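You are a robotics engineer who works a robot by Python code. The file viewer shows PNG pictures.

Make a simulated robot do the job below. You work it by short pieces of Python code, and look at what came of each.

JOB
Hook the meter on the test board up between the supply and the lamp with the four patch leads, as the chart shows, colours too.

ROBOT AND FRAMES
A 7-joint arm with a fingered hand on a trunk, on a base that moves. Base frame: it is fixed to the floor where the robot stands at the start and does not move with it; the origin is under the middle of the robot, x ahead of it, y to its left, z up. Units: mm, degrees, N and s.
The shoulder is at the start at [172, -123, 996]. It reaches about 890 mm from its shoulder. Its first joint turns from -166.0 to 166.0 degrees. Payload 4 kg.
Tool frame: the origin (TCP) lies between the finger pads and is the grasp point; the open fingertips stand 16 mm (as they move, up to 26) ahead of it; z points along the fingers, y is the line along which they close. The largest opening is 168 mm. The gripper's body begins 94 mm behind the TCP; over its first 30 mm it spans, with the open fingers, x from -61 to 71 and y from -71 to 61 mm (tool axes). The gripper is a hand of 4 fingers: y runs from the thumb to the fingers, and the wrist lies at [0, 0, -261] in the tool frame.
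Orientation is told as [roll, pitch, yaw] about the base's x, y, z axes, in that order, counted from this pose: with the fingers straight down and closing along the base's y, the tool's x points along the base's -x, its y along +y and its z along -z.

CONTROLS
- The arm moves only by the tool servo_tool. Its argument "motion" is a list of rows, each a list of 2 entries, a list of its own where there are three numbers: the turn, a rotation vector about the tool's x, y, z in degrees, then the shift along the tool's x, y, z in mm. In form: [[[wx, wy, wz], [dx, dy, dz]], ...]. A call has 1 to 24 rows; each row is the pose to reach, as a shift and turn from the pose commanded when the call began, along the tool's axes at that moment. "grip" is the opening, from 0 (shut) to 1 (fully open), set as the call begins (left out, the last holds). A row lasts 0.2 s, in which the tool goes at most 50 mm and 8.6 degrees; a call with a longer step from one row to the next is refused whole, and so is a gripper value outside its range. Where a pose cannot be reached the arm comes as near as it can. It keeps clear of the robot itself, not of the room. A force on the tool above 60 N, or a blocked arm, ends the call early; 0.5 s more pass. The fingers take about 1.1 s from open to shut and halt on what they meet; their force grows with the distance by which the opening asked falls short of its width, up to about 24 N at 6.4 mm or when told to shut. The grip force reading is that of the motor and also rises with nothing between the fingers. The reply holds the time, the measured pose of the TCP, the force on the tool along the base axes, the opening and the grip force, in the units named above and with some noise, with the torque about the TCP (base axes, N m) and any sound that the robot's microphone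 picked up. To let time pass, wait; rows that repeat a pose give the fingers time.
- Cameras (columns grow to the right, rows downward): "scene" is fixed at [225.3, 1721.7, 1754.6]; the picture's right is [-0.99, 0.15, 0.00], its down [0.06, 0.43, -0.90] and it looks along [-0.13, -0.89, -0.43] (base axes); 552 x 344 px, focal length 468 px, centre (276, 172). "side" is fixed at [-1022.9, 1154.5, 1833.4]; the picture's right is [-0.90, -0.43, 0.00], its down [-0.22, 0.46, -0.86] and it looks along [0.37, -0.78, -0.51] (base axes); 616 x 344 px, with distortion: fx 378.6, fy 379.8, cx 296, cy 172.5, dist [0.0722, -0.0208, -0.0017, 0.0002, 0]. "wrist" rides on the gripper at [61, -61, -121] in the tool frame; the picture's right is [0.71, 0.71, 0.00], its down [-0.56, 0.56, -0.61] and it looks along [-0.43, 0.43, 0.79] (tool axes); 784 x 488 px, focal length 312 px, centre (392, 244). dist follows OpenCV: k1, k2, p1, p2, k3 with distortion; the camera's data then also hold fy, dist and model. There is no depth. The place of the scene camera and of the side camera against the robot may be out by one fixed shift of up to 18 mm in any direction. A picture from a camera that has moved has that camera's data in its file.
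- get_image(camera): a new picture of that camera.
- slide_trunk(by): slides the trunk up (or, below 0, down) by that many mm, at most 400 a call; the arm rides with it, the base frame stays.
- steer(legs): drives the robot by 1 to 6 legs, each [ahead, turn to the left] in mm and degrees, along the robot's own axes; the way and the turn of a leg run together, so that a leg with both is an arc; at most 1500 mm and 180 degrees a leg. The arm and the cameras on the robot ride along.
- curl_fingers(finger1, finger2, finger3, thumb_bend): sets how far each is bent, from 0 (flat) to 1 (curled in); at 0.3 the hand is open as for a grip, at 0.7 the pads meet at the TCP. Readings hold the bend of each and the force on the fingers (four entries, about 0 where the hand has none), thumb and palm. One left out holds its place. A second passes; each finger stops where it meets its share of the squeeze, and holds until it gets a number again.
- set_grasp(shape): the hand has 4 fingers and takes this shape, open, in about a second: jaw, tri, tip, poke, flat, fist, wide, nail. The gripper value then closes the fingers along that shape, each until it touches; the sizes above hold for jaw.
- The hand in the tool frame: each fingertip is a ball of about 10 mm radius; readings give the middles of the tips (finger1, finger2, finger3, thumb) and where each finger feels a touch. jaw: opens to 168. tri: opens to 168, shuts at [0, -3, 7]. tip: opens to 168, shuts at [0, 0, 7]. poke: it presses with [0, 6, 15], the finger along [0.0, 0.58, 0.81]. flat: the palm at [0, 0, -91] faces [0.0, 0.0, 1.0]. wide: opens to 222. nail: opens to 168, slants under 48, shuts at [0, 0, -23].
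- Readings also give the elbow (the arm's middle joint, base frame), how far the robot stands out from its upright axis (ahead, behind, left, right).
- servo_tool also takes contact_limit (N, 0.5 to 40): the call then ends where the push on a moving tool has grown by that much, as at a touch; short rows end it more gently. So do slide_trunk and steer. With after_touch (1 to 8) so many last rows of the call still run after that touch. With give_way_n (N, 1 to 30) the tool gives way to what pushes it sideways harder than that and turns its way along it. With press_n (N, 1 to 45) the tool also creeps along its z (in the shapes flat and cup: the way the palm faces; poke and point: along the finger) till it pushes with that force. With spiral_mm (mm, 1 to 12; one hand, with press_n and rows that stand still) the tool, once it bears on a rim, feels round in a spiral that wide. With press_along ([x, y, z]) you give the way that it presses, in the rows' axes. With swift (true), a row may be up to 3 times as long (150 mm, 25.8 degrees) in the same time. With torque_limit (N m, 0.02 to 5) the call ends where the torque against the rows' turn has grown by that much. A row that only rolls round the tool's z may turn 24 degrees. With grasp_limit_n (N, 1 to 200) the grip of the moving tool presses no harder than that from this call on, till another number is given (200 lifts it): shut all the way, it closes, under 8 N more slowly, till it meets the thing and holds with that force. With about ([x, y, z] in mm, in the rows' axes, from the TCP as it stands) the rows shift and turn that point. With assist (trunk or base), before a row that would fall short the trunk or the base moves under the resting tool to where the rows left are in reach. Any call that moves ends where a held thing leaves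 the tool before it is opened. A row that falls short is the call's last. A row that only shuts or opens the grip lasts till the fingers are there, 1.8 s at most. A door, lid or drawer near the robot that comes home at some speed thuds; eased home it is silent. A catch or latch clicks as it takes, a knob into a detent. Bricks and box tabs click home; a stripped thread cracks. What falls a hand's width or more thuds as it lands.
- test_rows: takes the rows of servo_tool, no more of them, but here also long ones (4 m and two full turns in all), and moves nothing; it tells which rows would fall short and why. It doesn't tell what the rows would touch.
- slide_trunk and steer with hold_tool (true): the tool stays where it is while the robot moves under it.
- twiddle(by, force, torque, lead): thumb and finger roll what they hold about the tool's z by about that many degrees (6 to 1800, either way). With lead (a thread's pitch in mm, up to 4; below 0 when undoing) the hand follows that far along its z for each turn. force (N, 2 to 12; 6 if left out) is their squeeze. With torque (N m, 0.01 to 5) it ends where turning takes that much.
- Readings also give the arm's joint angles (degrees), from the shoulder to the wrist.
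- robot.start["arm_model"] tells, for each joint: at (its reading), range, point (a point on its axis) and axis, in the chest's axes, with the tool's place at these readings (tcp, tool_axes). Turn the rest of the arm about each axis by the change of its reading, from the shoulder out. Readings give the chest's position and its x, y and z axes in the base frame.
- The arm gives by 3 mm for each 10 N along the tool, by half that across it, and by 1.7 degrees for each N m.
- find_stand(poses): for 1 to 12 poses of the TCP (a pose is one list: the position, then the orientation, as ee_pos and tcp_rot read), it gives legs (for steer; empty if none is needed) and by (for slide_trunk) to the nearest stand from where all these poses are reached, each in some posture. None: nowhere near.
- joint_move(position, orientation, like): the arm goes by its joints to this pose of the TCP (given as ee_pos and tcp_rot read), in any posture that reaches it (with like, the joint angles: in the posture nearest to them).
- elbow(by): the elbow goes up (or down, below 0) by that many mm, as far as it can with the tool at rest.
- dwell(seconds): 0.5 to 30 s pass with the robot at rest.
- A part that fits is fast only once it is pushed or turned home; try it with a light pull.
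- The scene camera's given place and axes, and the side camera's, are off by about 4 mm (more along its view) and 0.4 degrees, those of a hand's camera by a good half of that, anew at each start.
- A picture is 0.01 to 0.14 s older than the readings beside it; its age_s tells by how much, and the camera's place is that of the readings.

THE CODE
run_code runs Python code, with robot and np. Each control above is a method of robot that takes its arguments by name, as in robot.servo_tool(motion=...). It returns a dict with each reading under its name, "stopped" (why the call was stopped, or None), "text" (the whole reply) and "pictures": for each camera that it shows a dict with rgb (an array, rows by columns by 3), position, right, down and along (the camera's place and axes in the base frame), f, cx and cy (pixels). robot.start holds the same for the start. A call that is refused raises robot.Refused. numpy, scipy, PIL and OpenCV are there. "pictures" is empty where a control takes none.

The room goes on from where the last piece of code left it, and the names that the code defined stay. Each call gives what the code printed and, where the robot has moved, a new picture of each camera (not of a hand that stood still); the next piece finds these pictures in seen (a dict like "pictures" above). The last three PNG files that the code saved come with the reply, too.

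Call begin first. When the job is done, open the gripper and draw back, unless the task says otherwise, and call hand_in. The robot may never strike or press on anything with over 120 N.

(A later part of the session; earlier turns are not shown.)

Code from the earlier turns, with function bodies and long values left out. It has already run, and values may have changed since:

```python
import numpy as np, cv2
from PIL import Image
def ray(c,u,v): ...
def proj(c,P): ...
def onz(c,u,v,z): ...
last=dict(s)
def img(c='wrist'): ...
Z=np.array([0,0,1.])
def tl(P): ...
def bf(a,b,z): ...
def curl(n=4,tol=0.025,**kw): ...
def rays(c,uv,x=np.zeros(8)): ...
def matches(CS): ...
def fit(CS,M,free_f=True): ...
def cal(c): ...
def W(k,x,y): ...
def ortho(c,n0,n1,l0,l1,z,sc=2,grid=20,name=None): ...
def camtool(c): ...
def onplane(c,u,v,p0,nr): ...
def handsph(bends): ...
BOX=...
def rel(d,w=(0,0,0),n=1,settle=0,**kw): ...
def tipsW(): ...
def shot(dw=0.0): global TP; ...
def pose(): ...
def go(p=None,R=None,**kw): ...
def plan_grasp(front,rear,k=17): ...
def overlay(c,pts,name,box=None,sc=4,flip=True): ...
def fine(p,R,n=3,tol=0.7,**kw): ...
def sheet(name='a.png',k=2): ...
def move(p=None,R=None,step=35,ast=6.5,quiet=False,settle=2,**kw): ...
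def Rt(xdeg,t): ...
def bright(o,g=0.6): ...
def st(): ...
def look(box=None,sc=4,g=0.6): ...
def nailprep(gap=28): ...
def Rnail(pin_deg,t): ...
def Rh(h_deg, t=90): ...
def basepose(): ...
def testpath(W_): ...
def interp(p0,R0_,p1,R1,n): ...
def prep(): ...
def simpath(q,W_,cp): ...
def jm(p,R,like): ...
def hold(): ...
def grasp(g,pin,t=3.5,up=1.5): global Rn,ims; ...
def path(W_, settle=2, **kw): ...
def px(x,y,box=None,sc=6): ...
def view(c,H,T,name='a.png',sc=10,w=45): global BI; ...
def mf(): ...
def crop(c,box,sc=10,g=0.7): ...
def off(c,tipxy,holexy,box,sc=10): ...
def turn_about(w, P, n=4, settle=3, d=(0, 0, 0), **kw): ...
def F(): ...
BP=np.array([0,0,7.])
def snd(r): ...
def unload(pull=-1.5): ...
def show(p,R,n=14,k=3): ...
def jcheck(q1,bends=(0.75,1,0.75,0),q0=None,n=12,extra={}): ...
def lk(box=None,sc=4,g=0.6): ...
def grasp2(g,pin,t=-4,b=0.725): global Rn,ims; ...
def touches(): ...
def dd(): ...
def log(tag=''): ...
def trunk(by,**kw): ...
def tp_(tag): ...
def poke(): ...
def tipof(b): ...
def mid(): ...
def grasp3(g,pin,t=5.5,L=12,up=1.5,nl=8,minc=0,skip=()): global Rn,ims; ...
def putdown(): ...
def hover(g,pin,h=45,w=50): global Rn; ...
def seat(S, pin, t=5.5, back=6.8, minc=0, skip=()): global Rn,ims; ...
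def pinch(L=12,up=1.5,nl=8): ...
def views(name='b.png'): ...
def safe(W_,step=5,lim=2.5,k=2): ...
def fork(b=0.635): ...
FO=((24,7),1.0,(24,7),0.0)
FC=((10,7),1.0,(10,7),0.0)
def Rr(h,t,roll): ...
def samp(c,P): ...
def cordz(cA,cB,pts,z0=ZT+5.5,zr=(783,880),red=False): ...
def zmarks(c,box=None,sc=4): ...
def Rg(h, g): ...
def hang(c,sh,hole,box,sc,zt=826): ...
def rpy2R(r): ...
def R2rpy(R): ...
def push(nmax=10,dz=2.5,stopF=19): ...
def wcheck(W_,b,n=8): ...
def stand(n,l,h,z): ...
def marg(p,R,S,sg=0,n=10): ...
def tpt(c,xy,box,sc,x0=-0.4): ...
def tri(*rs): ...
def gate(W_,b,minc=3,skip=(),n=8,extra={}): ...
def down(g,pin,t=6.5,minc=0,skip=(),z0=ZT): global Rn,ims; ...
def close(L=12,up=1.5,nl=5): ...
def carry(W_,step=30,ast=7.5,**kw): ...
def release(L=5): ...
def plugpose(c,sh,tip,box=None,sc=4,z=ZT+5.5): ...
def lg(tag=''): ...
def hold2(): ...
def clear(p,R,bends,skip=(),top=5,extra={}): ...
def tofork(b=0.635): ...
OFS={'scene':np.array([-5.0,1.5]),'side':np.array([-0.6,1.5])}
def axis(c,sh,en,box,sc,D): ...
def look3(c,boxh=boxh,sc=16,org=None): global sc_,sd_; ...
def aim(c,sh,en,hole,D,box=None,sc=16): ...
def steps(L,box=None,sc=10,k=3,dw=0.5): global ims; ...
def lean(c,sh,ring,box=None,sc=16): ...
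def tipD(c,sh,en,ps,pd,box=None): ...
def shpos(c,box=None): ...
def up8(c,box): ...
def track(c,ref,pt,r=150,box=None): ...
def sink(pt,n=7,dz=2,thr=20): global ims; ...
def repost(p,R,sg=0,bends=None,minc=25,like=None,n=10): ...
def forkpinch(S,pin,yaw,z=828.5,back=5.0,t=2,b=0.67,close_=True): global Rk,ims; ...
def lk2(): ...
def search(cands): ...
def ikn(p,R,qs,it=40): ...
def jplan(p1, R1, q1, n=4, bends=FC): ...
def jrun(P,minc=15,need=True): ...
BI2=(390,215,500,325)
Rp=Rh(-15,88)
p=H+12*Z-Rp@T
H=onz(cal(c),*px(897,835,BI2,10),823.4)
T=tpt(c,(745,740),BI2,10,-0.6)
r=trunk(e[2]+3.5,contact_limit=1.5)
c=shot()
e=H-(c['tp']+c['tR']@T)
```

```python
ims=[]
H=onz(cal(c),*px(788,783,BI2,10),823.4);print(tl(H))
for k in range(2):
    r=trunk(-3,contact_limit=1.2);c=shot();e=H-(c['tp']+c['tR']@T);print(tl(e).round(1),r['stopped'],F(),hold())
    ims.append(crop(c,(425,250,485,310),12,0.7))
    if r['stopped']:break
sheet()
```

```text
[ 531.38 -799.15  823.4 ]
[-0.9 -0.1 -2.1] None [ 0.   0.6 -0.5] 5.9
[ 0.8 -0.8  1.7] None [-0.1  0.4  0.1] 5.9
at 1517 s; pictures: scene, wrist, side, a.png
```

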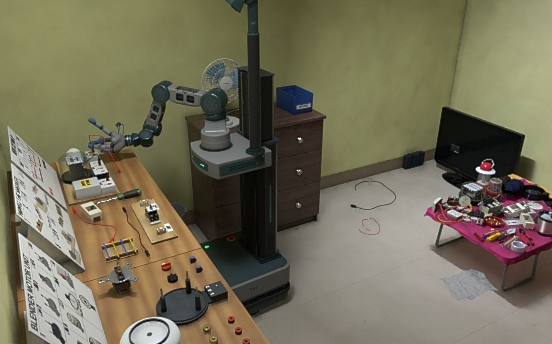

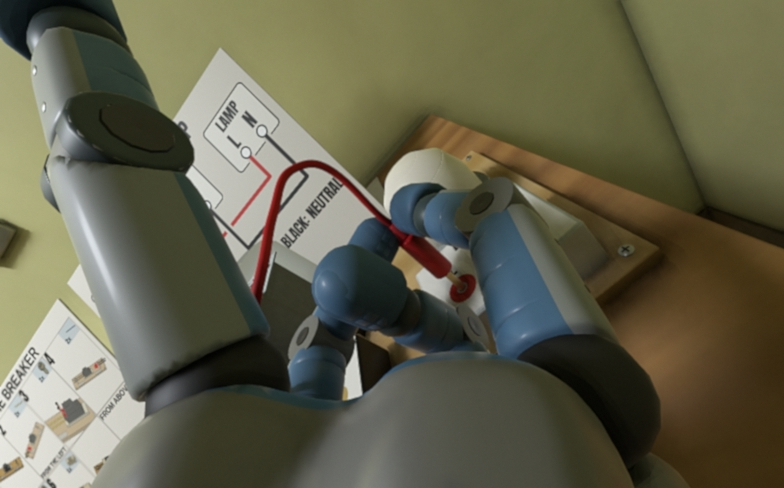

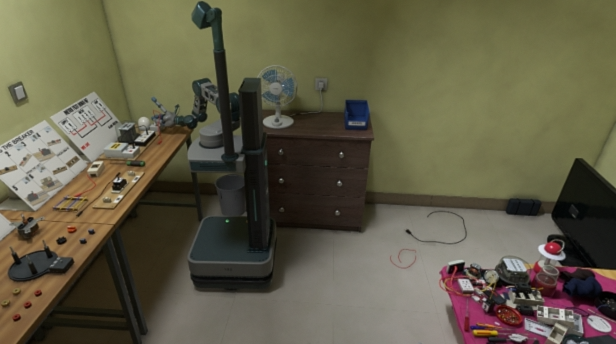

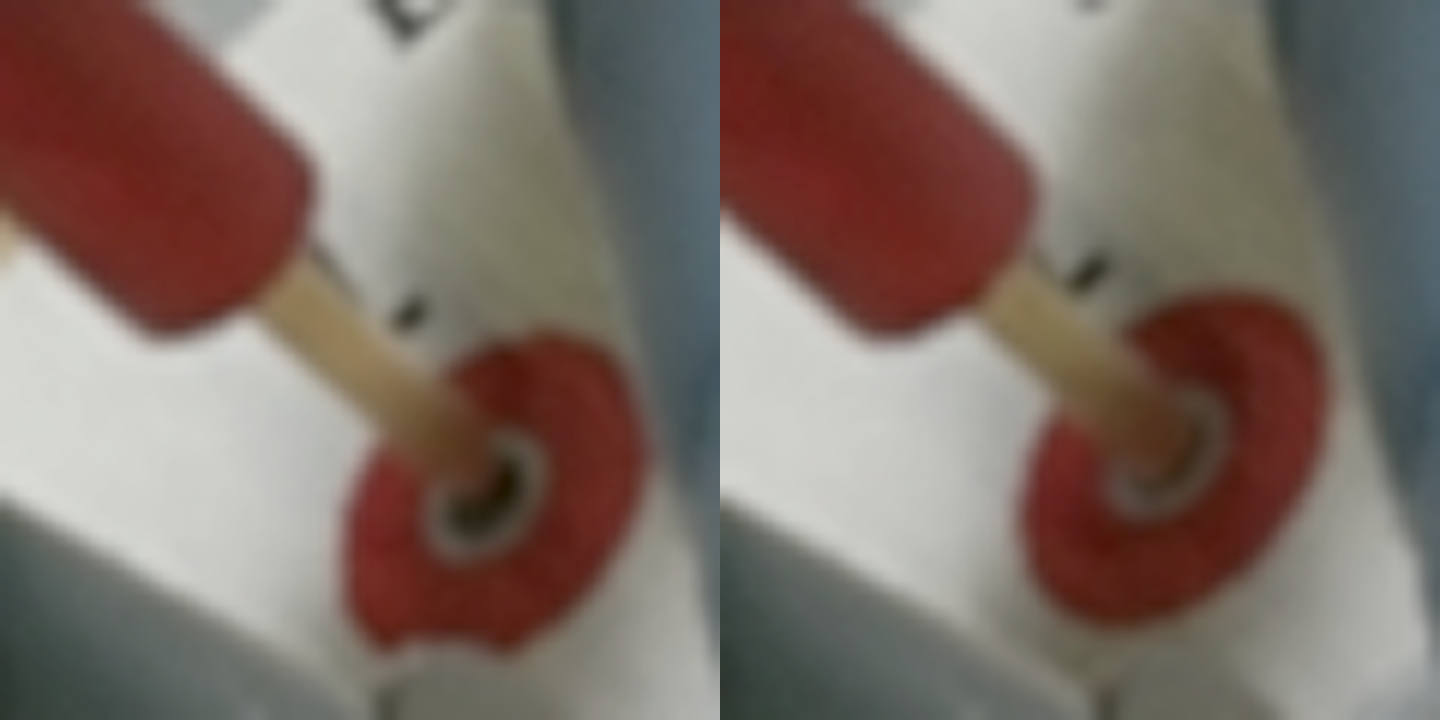

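```python
ims=[]
for k in range(2):
    r=trunk(-2,contact_limit=1.5);c=shot();e=H-(c['tp']+c['tR']@T);print(tl(e).round(1),tl(c['tp']+c['tR']@BP).round(1),r['stopped'],F(),hold())
    ims.append(crop(c,(425,250,485,310),12,0.7))
    if r['stopped']:break
sheet()
```

```text
[-0.3  0.2  3.9] [ 540.7 -802.6  874.1] the force on the tool changed by as much as was asked; the commanded pose is now the measured one [-0.2  0.3  1. ] 5.9
at 1518 s; pictures: scene, wrist, side, a.png
```

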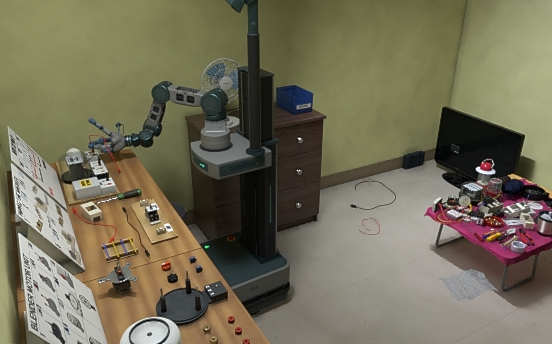

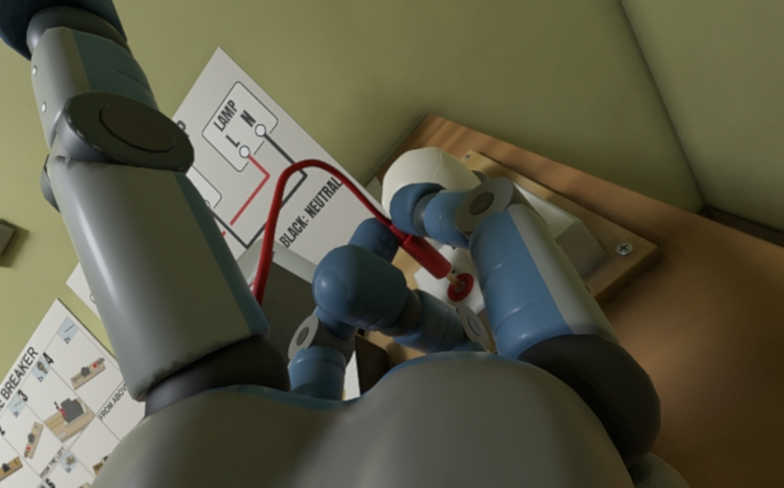

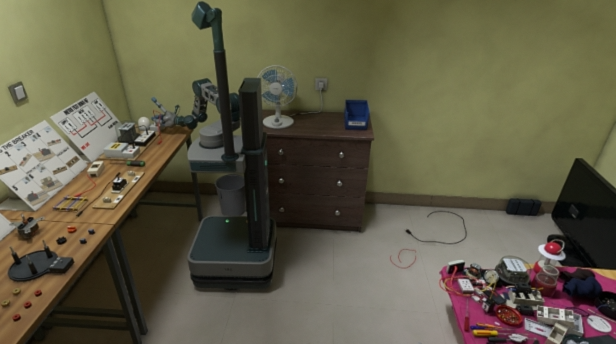

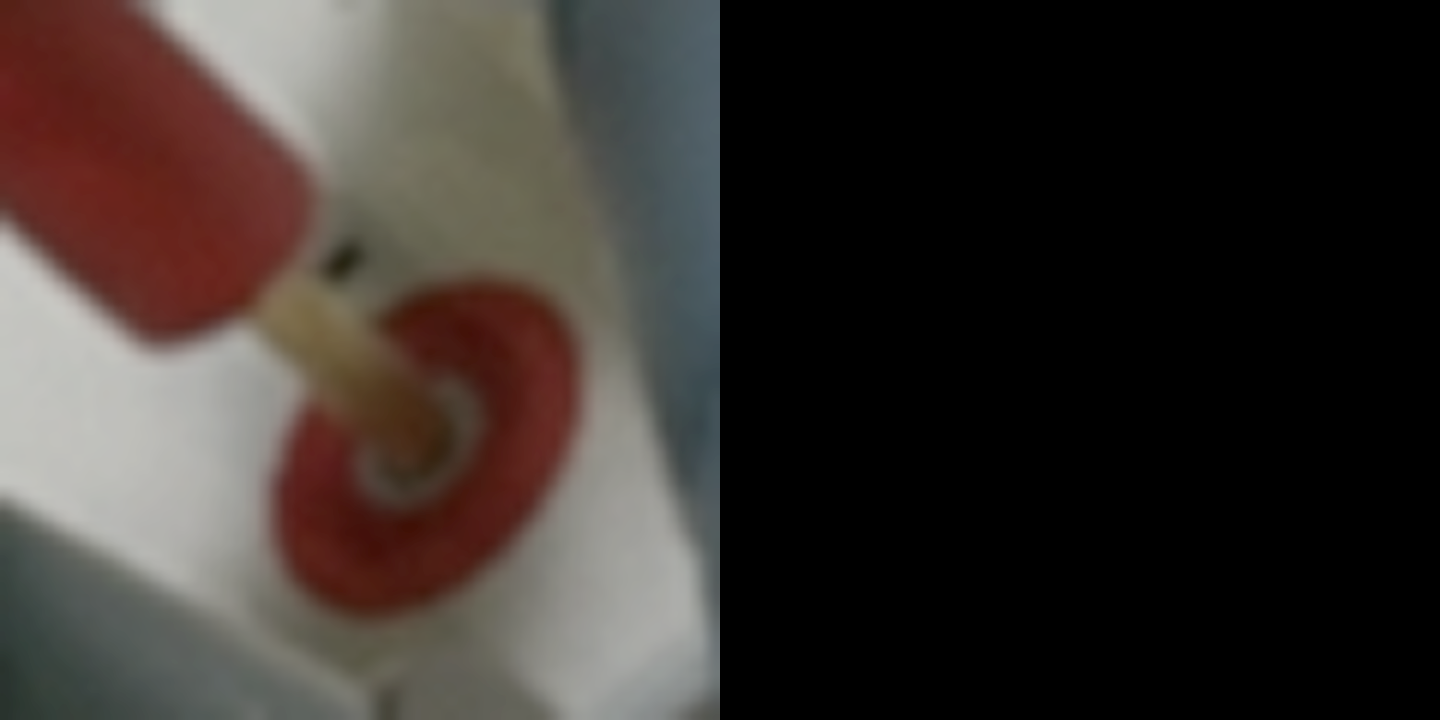

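```python
ims=[]
for k in range(3):
    c=shot();B=c['tp']+c['tR']@np.array([0,0,5.8]);e=H-B;e[2]=0;print('e',tl(e).round(1))
    if np.linalg.norm(e)<1.2:break
    d=e*min(1,4.5/np.linalg.norm(e))-0.6*Z
    r=rel(d,n=3,settle=3);c=shot();print(tl(c['tp']+c['tR']@BP).round(1),F(),hold(),touches())
    ims.append(crop(c,BI2,6,0.7))
sheet()
```

```text
e [-8.1  3.1  0. ]
[ 535.9 -800.1  873.2] [0.2 0.2 1.8] 6.0 [[3.1, 1.2, 4.9], None, [-3.0, 1.3, 4.9], None]
e [-3.3  0.7  0. ]
[ 532.4 -800.   873.3] [0.1 0.1 1.4] 6.1 [[2.6, 1.6, 5.3], None, [-3.1, 0.7, 5.4], None]
e [0.1 0.6 0. ]
at 1521 s; pictures: scene, wrist, side, a.png
```

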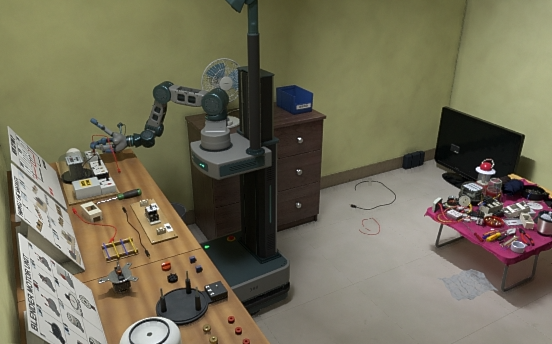

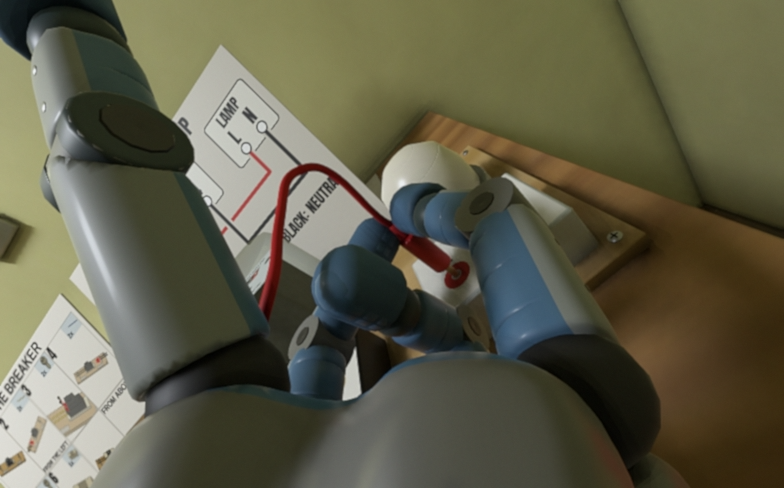

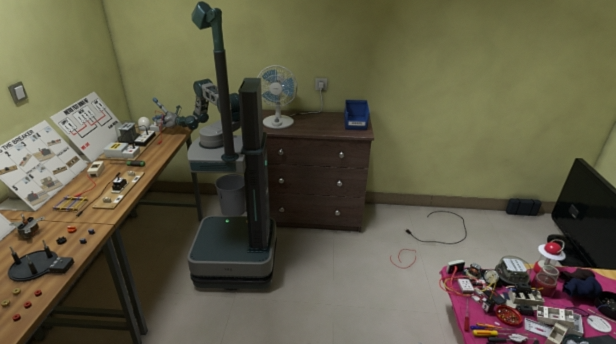

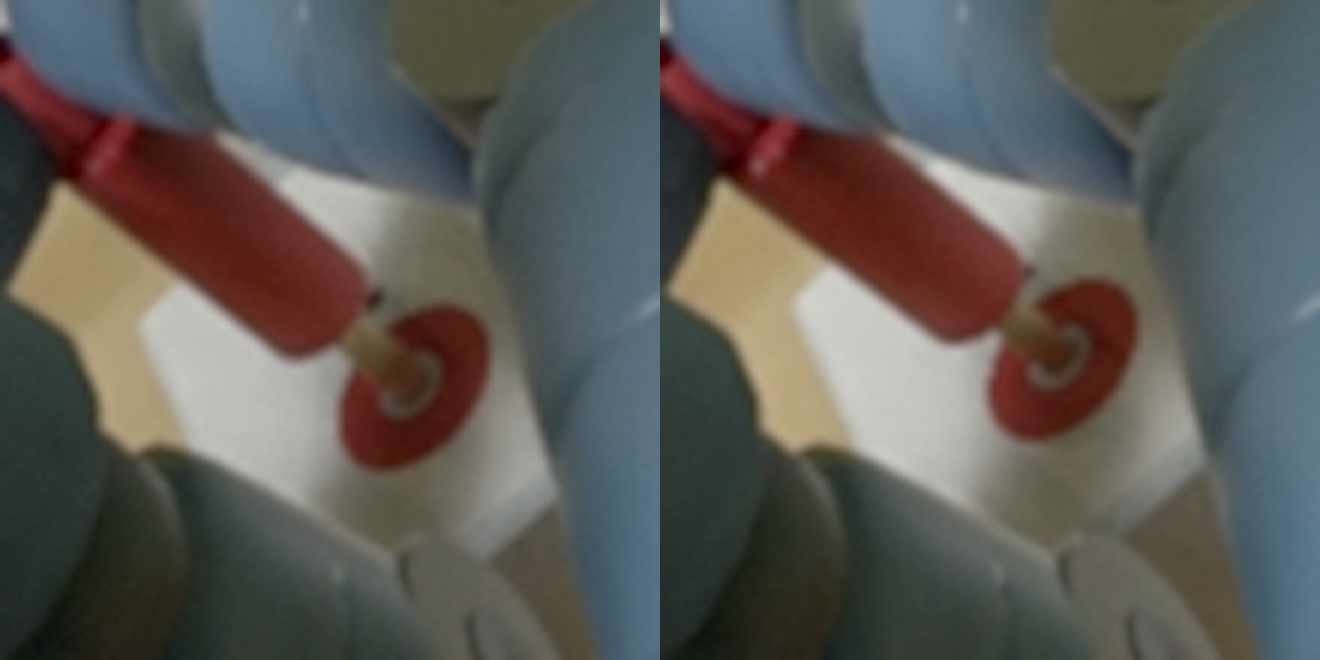

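```python
c=push(9);Image.fromarray(crop(c,BI2,8,0.7)).save('a.png')
```

```text
[ 532.9 -799.7  872.5] [0.1 0.2 3.2] [] 6.4 [[2.6, 1.4, 4.3], [-2.8, 0.9, 4.1]]
[ 532.1 -800.1  869.5] [0.6 0.2 2.9] [] 6.3 [[3.4, 0.3, 4.9], [-3.7, 1.3, 5.3]]
[ 533.1 -798.8  866. ] [ 0.3 -0.1  4.1] [] 6.3 [[3.1, 0.9, 5.4], [-3.5, 1.4, 5.2]]
[ 532.1 -801.5  865.5] [0.4 0.1 5.8] [] 6.4 [[3.4, 1.1, 4.9], [-3.4, 2.1, 5.1]]
[ 534.1 -800.9  864.4] [0.  0.2 8.2] [] 7.4 [[2.9, 0.7, 5.0], [-4.4, 2.0, 4.7]]
[ 534.1 -799.6  862.7] [ 0.4  0.1 11.4] [] 8.6 [[4.4, 2.6, 4.9], [-4.2, 1.8, 4.8]]
[ 533.3 -799.   859.3] [ 0.3 -0.4  9.7] ['heard: snap'] 8.5 [[3.6, 2.6, 5.1], [-3.4, 1.8, 5.1]]
[ 533.2 -800.1  858.6] [ 1.3  0.2 12. ] [] 8.6 [[2.9, 2.2, 5.6], [-4.0, 3.1, 6.5]]
[ 533.3 -800.2  858.6] [-1.   1.2 16.4] [] 10.2 [[3.9, 2.8, 5.2], [-5.1, 3.2, 5.8]]
at 1533 s; pictures: scene, wrist, side, a.png
```

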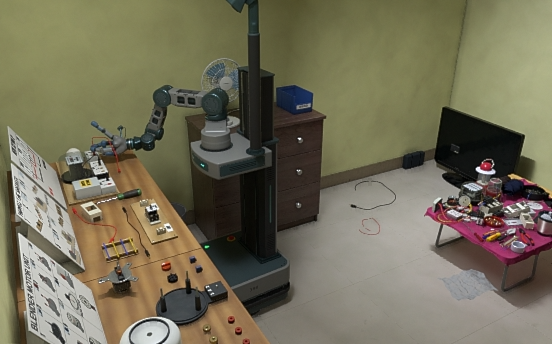

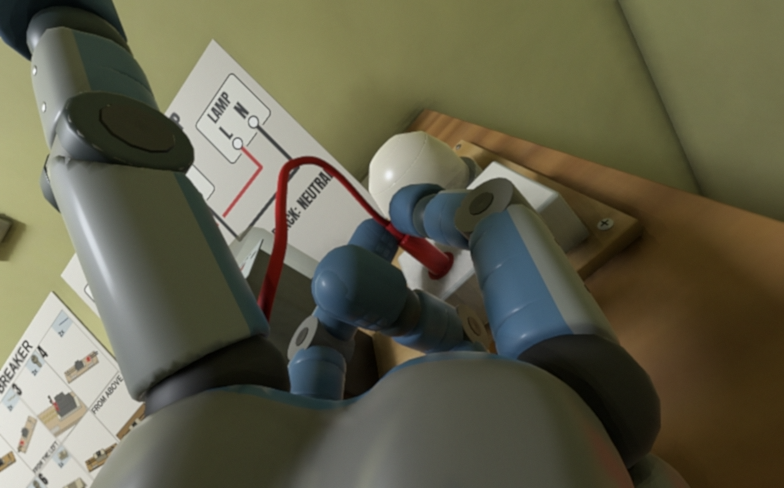

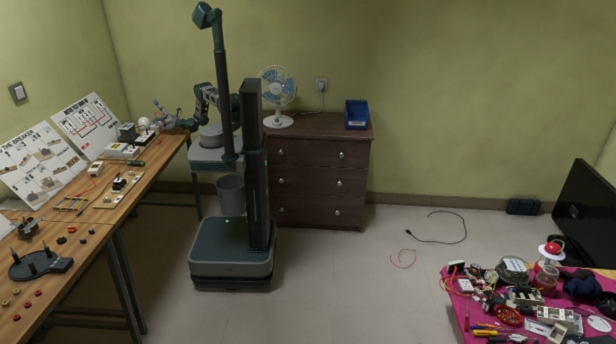

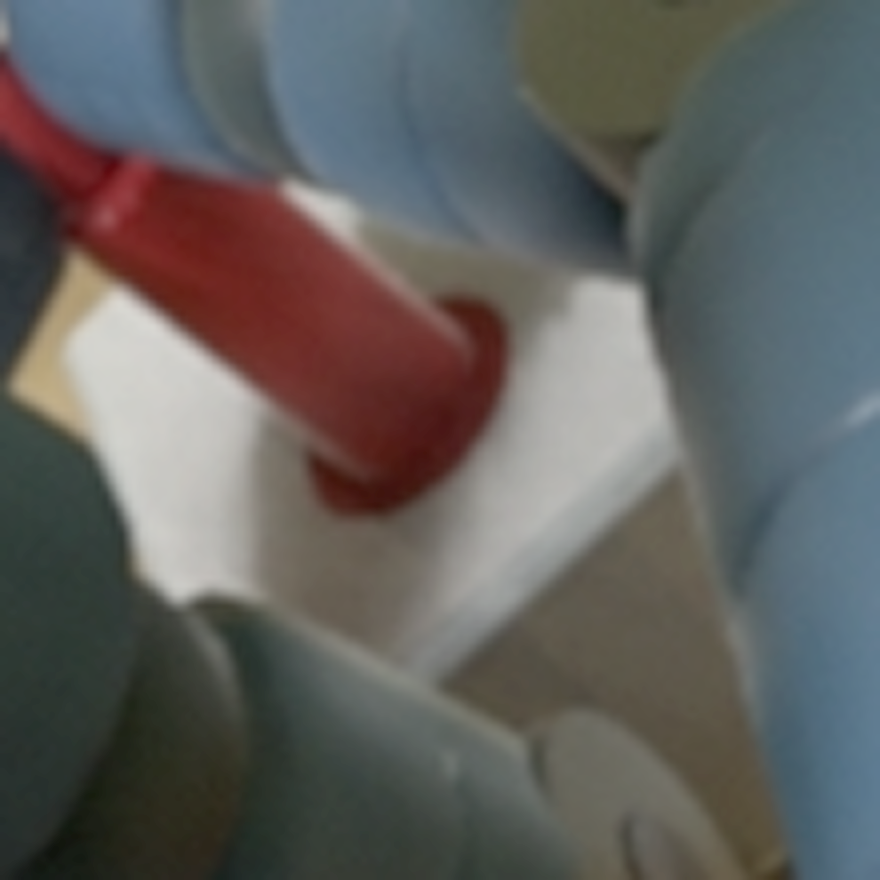

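```python
unload();c=shot();st();views();Image.fromarray(crop(c,BI2,6,0.7)).save('a.png');print(last['joint angles'],last.get('elbow'))
```

```text
up [ 527.1 -799.3  859.2] [ 0.7 -0.5  8.7] [] 8.8
  up [ 527.2 -798.4  860.7] [-0.6 -0.2  3.3] [] 8.0
  up [ 527.9 -798.7  860. ] [-0.2 -0.9 -1.8] [] 6.8
  tips [[10.5, 0.5, 5.9], [0.3, -23.7, -51.9], [-10.1, 0.2, 6.4], [0.3, -125.9, -15.4]] ff [7.7, 0.0, 6.8, 0.0, 0.0] gf 7.2 F [0.3, -2.1, -2.5] [0.1, -0.92, -1.75] 
  touch [[2.9, 0.9, 4.9], -, [-2.7, 1.1, 5.0], -]
[116.7, -71.9, 78.3, 89.7, -64.7, -59.5, 118.0] [414.2, -616.0, 1100.2]
at 1536 s; pictures: scene, wrist, side, b.png, a.png
```

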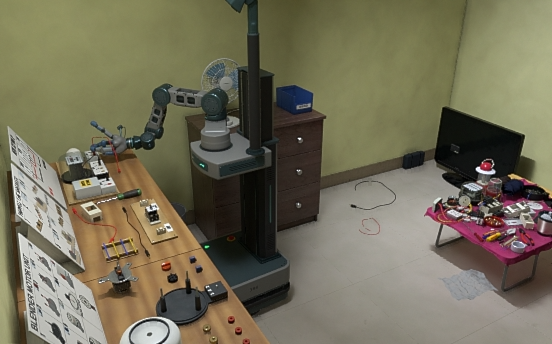

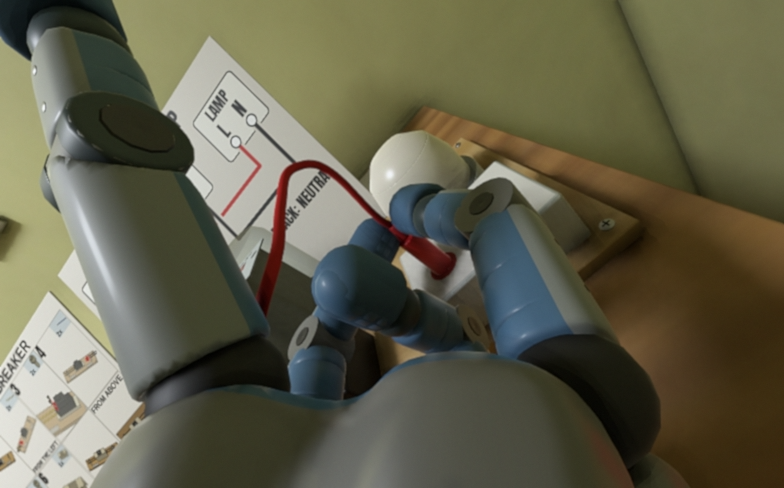

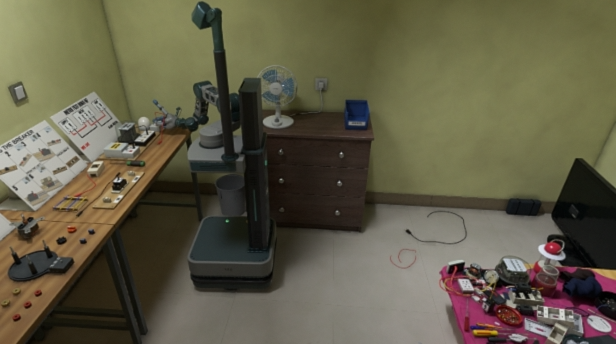

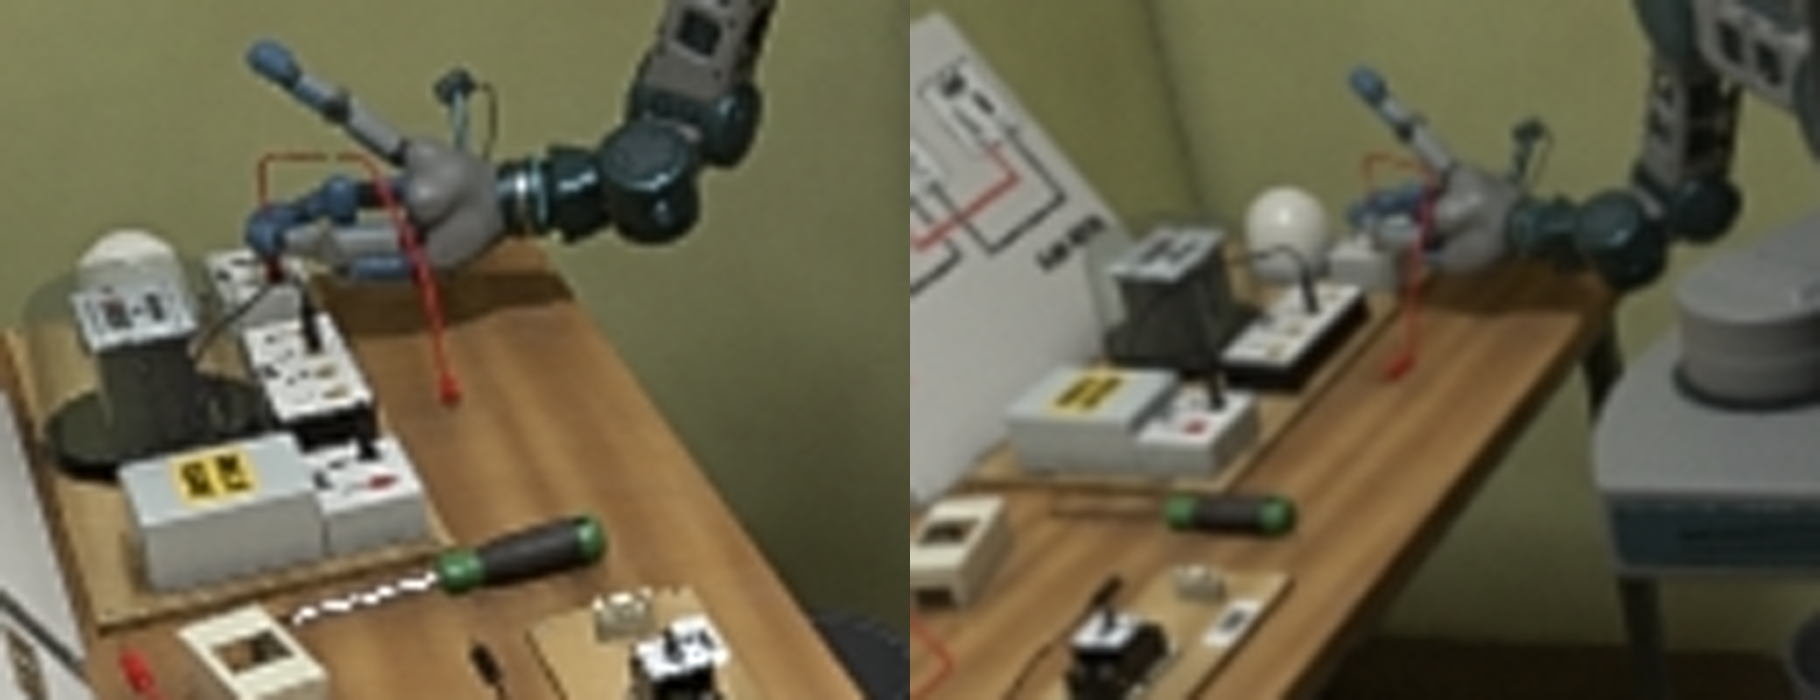

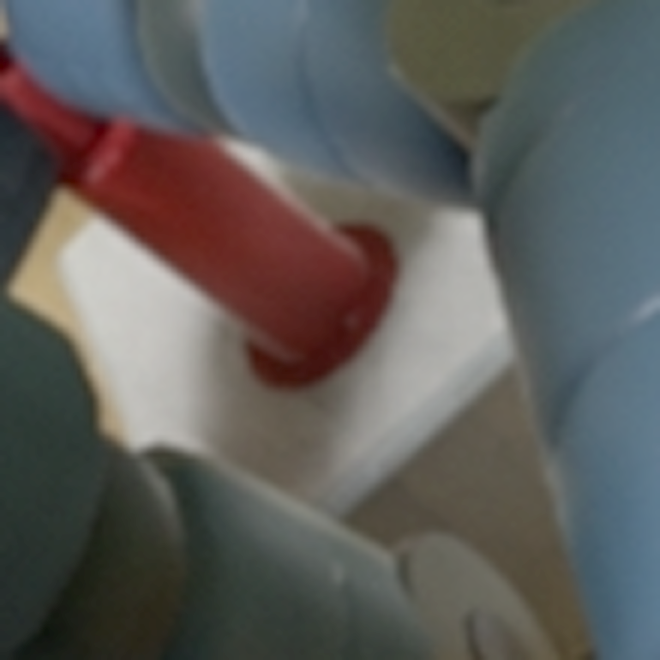

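```python
curl(finger1=0.645,finger3=0.645,tol=0.01);c=shot();print(F())
p0,Rc=pose();ims=[]
for d in (20,45,80,120):
    c=path([(p0-Rc[:,2]*d+Z*min(d,45)*0.15,Rc)],step=8,settle=3);print(F());ims.append(crop(c,(230,120,530,360),2,0.7))
    if np.linalg.norm(F())>2.5:break
sheet();views()
BOX['pLL']=(524,539,-807,-792,823,868)
```

```text
fingers gap 114.7 bend [0.64, 1.0, 0.65, 0.0] tips [[21.1, 0.0, 6.3], [0.3, -23.7, -51.9], [-20.7, 0.5, 6.2], [0.3, -125.9, -15.4]] gf 0.0 [0.1, 0.0, 0.0, 0.0, 0.1, 0.1]
[-0.2 -0.1 -0.9]
at [ 508.38 -792.53  865.04] err [-1.22  0.75  0.55] 0.1 q [121. -75.  78.  92. -68. -59. 114.] hold 0.0 chest 1083.9
[0.1 0.2 0. ]
at [ 486.56 -786.56  868.11] err [ 1.11  0.3  -0.9 ] 0.1 q [127. -79.  78.  93. -72. -58. 110.] hold 0.0 chest 1083.9
[-0.1  0.1  0.1]
at [ 456.4  -781.04  869.54] err [ 4.75 -3.19 -0.55] 0.1 q [129. -78.  78.  99. -81. -56.  99.] hold 0.0 chest 1080.2
[ 0.4 -0.  -0.8]
STOP None arm can: row 1 (row 1: the arm would meet the robot's body; short by 8.0 mm and 0.0 degrees)
joints allow a turn about the tool's z of: [70.0, 0.0]
trunk travel left (down, up): [-563.0, 27.0]
robot x, y, heading: [121.2, -373.7, 23.5]
stands out: [485.0, 257.0, 267.0, 461.0]
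chest position: [123.2, -376.9, 1080.2]
chest axes: [[0.9171, 0.3987, 0.0], [-0.3987, 0.9171, 0.0001], [0.0, -0.0001, 1.0]]
at [ 456.51 -781.28  869.45] err [ 43.5  -13.72  -1.87] 0.1 q [129. -78.  78.  98. -81. -56.  99.] hold 0.0 chest 1080.2
[-0.1 -0.5  0.3]
at 1541 s; pictures: scene, wrist, side, a.png, b.png
```

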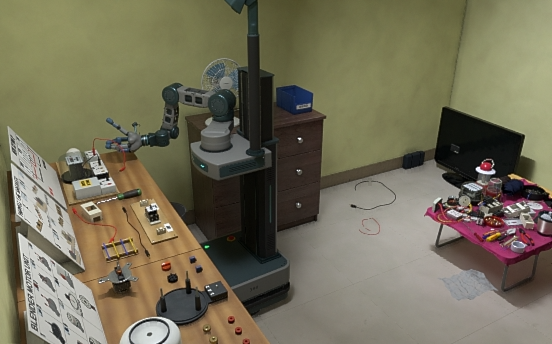

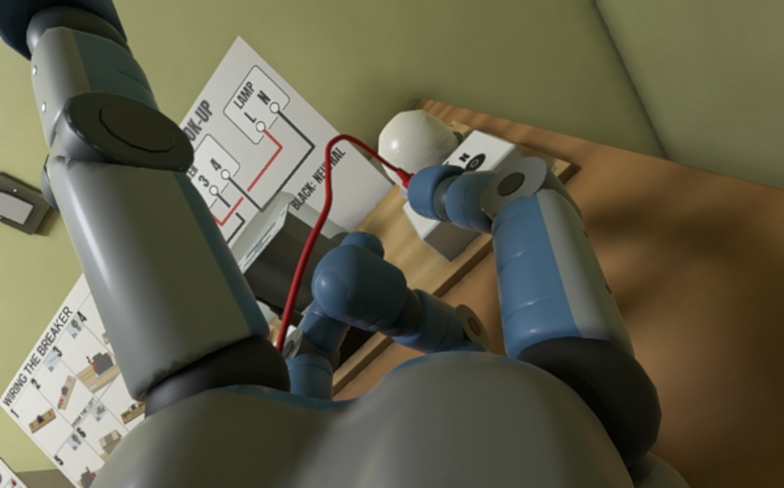

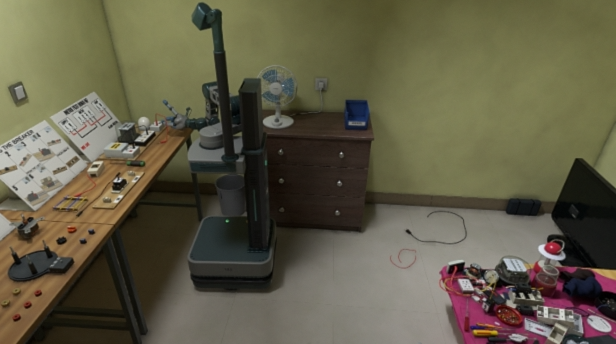

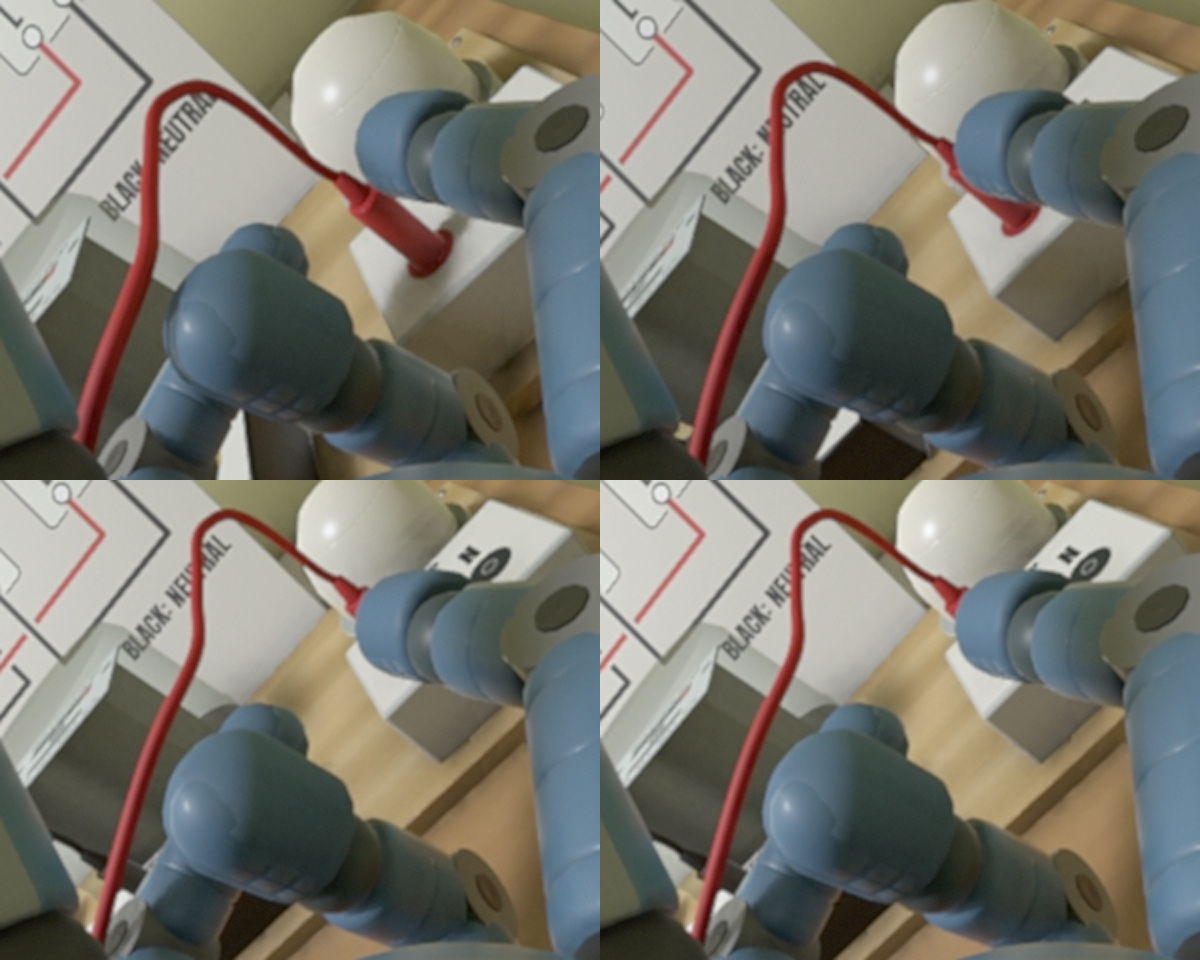

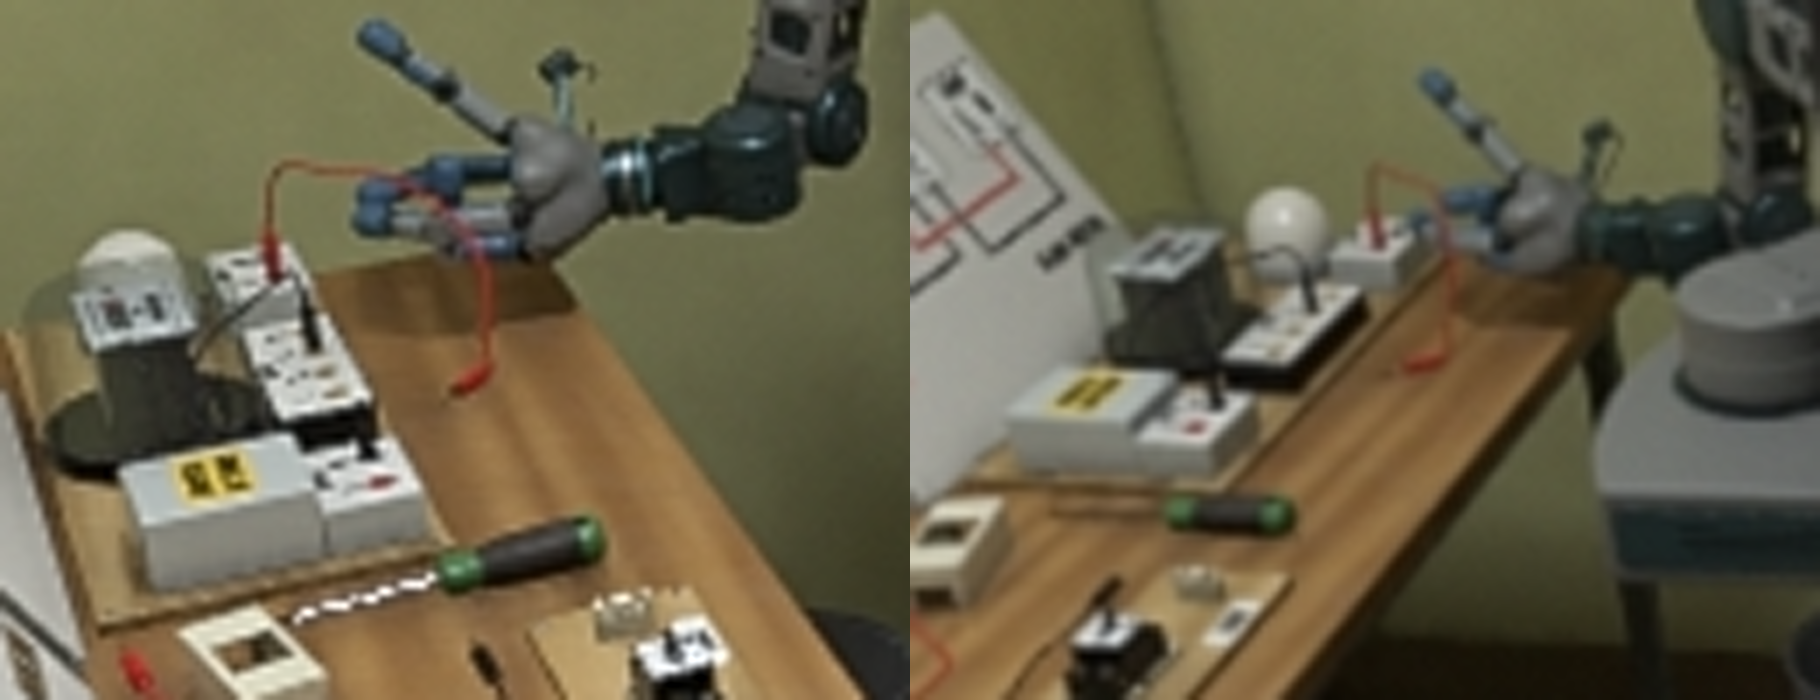

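```python
cw=cal(shot());cs=img('scene');cd=img('side')
def red(c,name,P):
    uv=np.atleast_2d(proj(c,P))+OFS[name];im=c['rgb'].astype(np.float32)
    s=cv2.remap(im,uv[:,0].astype(np.float32)[None],uv[:,1].astype(np.float32)[None],cv2.INTER_LINEAR)[0]
    return s[:,0]-s[:,1]*1.0-np.abs(s[:,1]-s[:,2])*1.0
for u,v in [(402,175),(375,154),(345,137),(329,160),(329,200),(316,230),(303,262),(292,300),(282,340)]:
    o,d=ray(cw,u,v);ts=np.arange(70,260,1.);P=o+ts[:,None]*d
    a=red(cs,'scene',P);b=red(cd,'side',P)
    print((u,v),tl(P[a.argmax()]).round(),round(a.max()),tl(P[b.argmax()]).round(),round(b.max()))
def fx(nm,xy,box,sc):
    c_={'scene':cs,'side':cd}[nm];u,v=px(*xy,box,sc);return ray(c_,u-OFS[nm][0],v-OFS[nm][1])
BS=(55,115,185,215);BD=(90,90,220,190)
for a,b in [((272,240),(1378,218)),((487,374),(1446,352)),((455,392),(1404,369))]:
    P,e=tri(fx('scene',a,BS,7),fx('side',(b[0]-910,b[1]),BD,7));print(tl(P).round(),e)
```

```text
(402, 175) [ 533. -800.  857.] 22 [ 532. -800.  858.] 9
(375, 154) [ 482. -801.  895.] -7 [ 400. -805.  917.] -12
(345, 137) [ 507. -795.  908.] -8 [ 410. -802.  923.] -12
(329, 160) [ 497. -781.  908.] -12 [ 402. -796.  924.] -12
(329, 200) [ 465. -771.  902.] 5 [ 394. -790.  920.] -11
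(316, 230) [ 544. -725.  875.] 47 [ 506. -740.  886.] 3
(303, 262) [ 545. -696.  866.] 24 [ 497. -721.  881.] 23
(292, 300) [ 436. -733.  893.] 23 [ 485. -701.  874.] 16
(282, 340) [ 428. -720.  888.] 25 [ 433. -715.  885.] 10
[ 532. -803.  853.] [1.2, 1.2]
[ 425. -655.  786.] [5.1, 5.1]
[ 453. -627.  786.] [1.3, 1.3]
at 1541 s; pictures: none, as the robot has not moved
```

```python
p0,Rc=pose()
W=[(bf(458,-850,872),Rc),(bf(465,-860,960),Rc),(bf(475,-850,1020),Rh(-15,70))]
gate(W,FO)
for w in W:
    c=path([w],step=12);print(F())
    if np.linalg.norm(F())>2.5:break
views()
```

```text
(31.5, 'table', 'palm') (44.8, 'table', 'palm') (102.9, 'pLL', 'f3tip') every row is in reach
at [ 458.28 -848.21  872.94] err [0.28 1.79 0.94] 0.1 q [125. -67.  76.  91. -73. -47. 111.] hold 0.0 chest 1074.4
[-0.  -0.3 -0.1]
at [ 464.15 -860.95  959.94] err [-0.85 -0.95 -0.06] 0.1 q [121. -62.  57. 104. -68. -44. 119.] hold 0.0 chest 1074.4
[-0.3  0.3  0.1]
at [ 474.59 -848.41 1020.  ] err [-0.41  1.59  0.  ] 0.4 q [109. -55.  24. 118. -37. -22. 150.] hold 0.0 chest 1074.5
[-0.1 -0.1  0.2]
at 1547 s; pictures: scene, wrist, side, b.png
```

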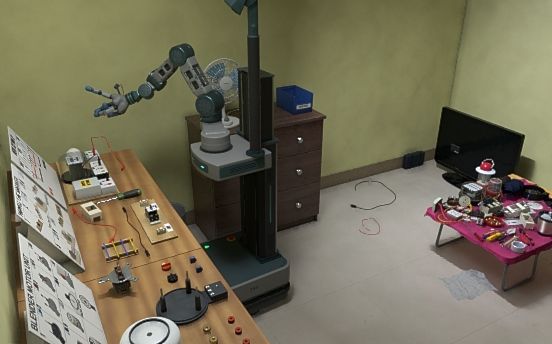

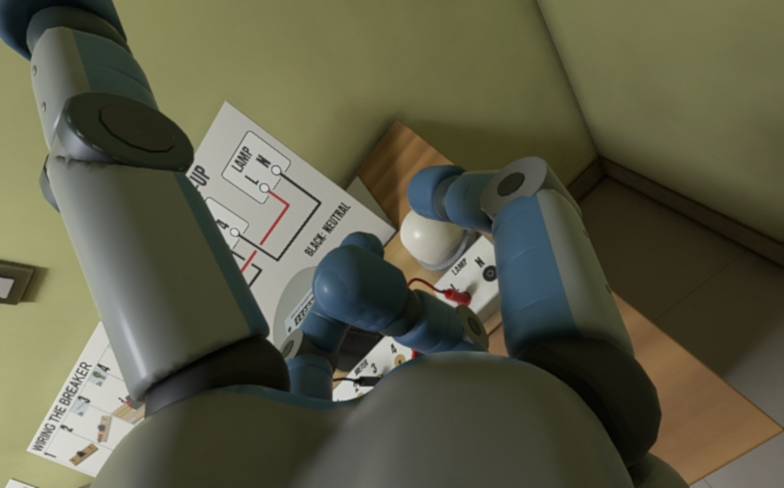

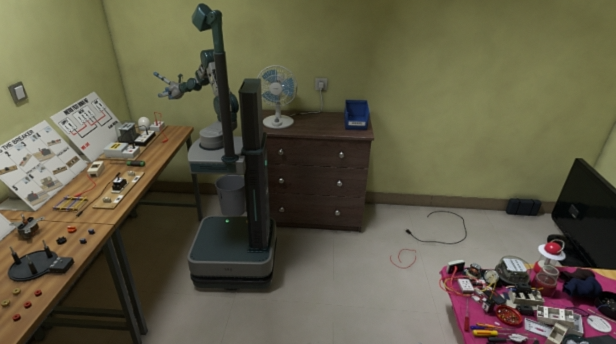

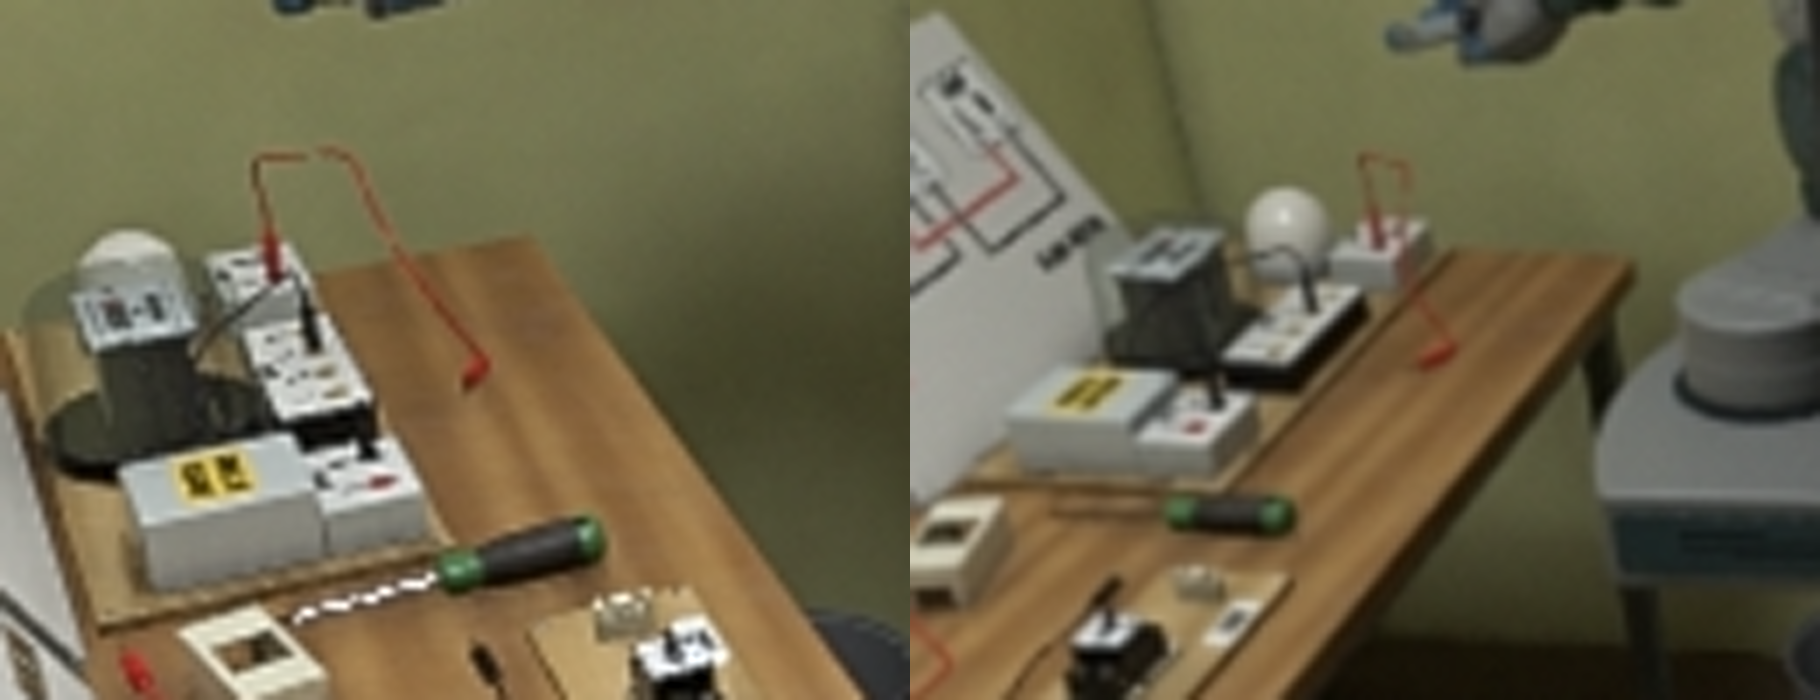

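```python
Rv=Rnail(75,7)
W=[(bf(470,-780,1030),Rh(-15,35)),(bf(460,-720,1020),Rnail(140,5)),(bf(440,-670,990),Rv)]
print(testpath(W)[:300])
print(marg(bf(430,-660,830),Rv,(np.array(last['chest position']),np.array(last['chest axes']).T) if False else stand(-21,-392,2.5,1050),1),marg(bf(430,-660,830),Rv,stand(-21,-392,2.5,1050),-1))
```

```text
would fall short: row 3 (row 3: joint 7 at its end (1 is at the shoulder); short by 54.0 mm and 61.0 degrees; another posture of the arm reaches the last pose; with assist the robot looks for a place from which the rows are in reach)
None (41, [-23, 76, 30, 103, 8, 43, -131])
at 1547 s; pictures: scene, wrist, side
```

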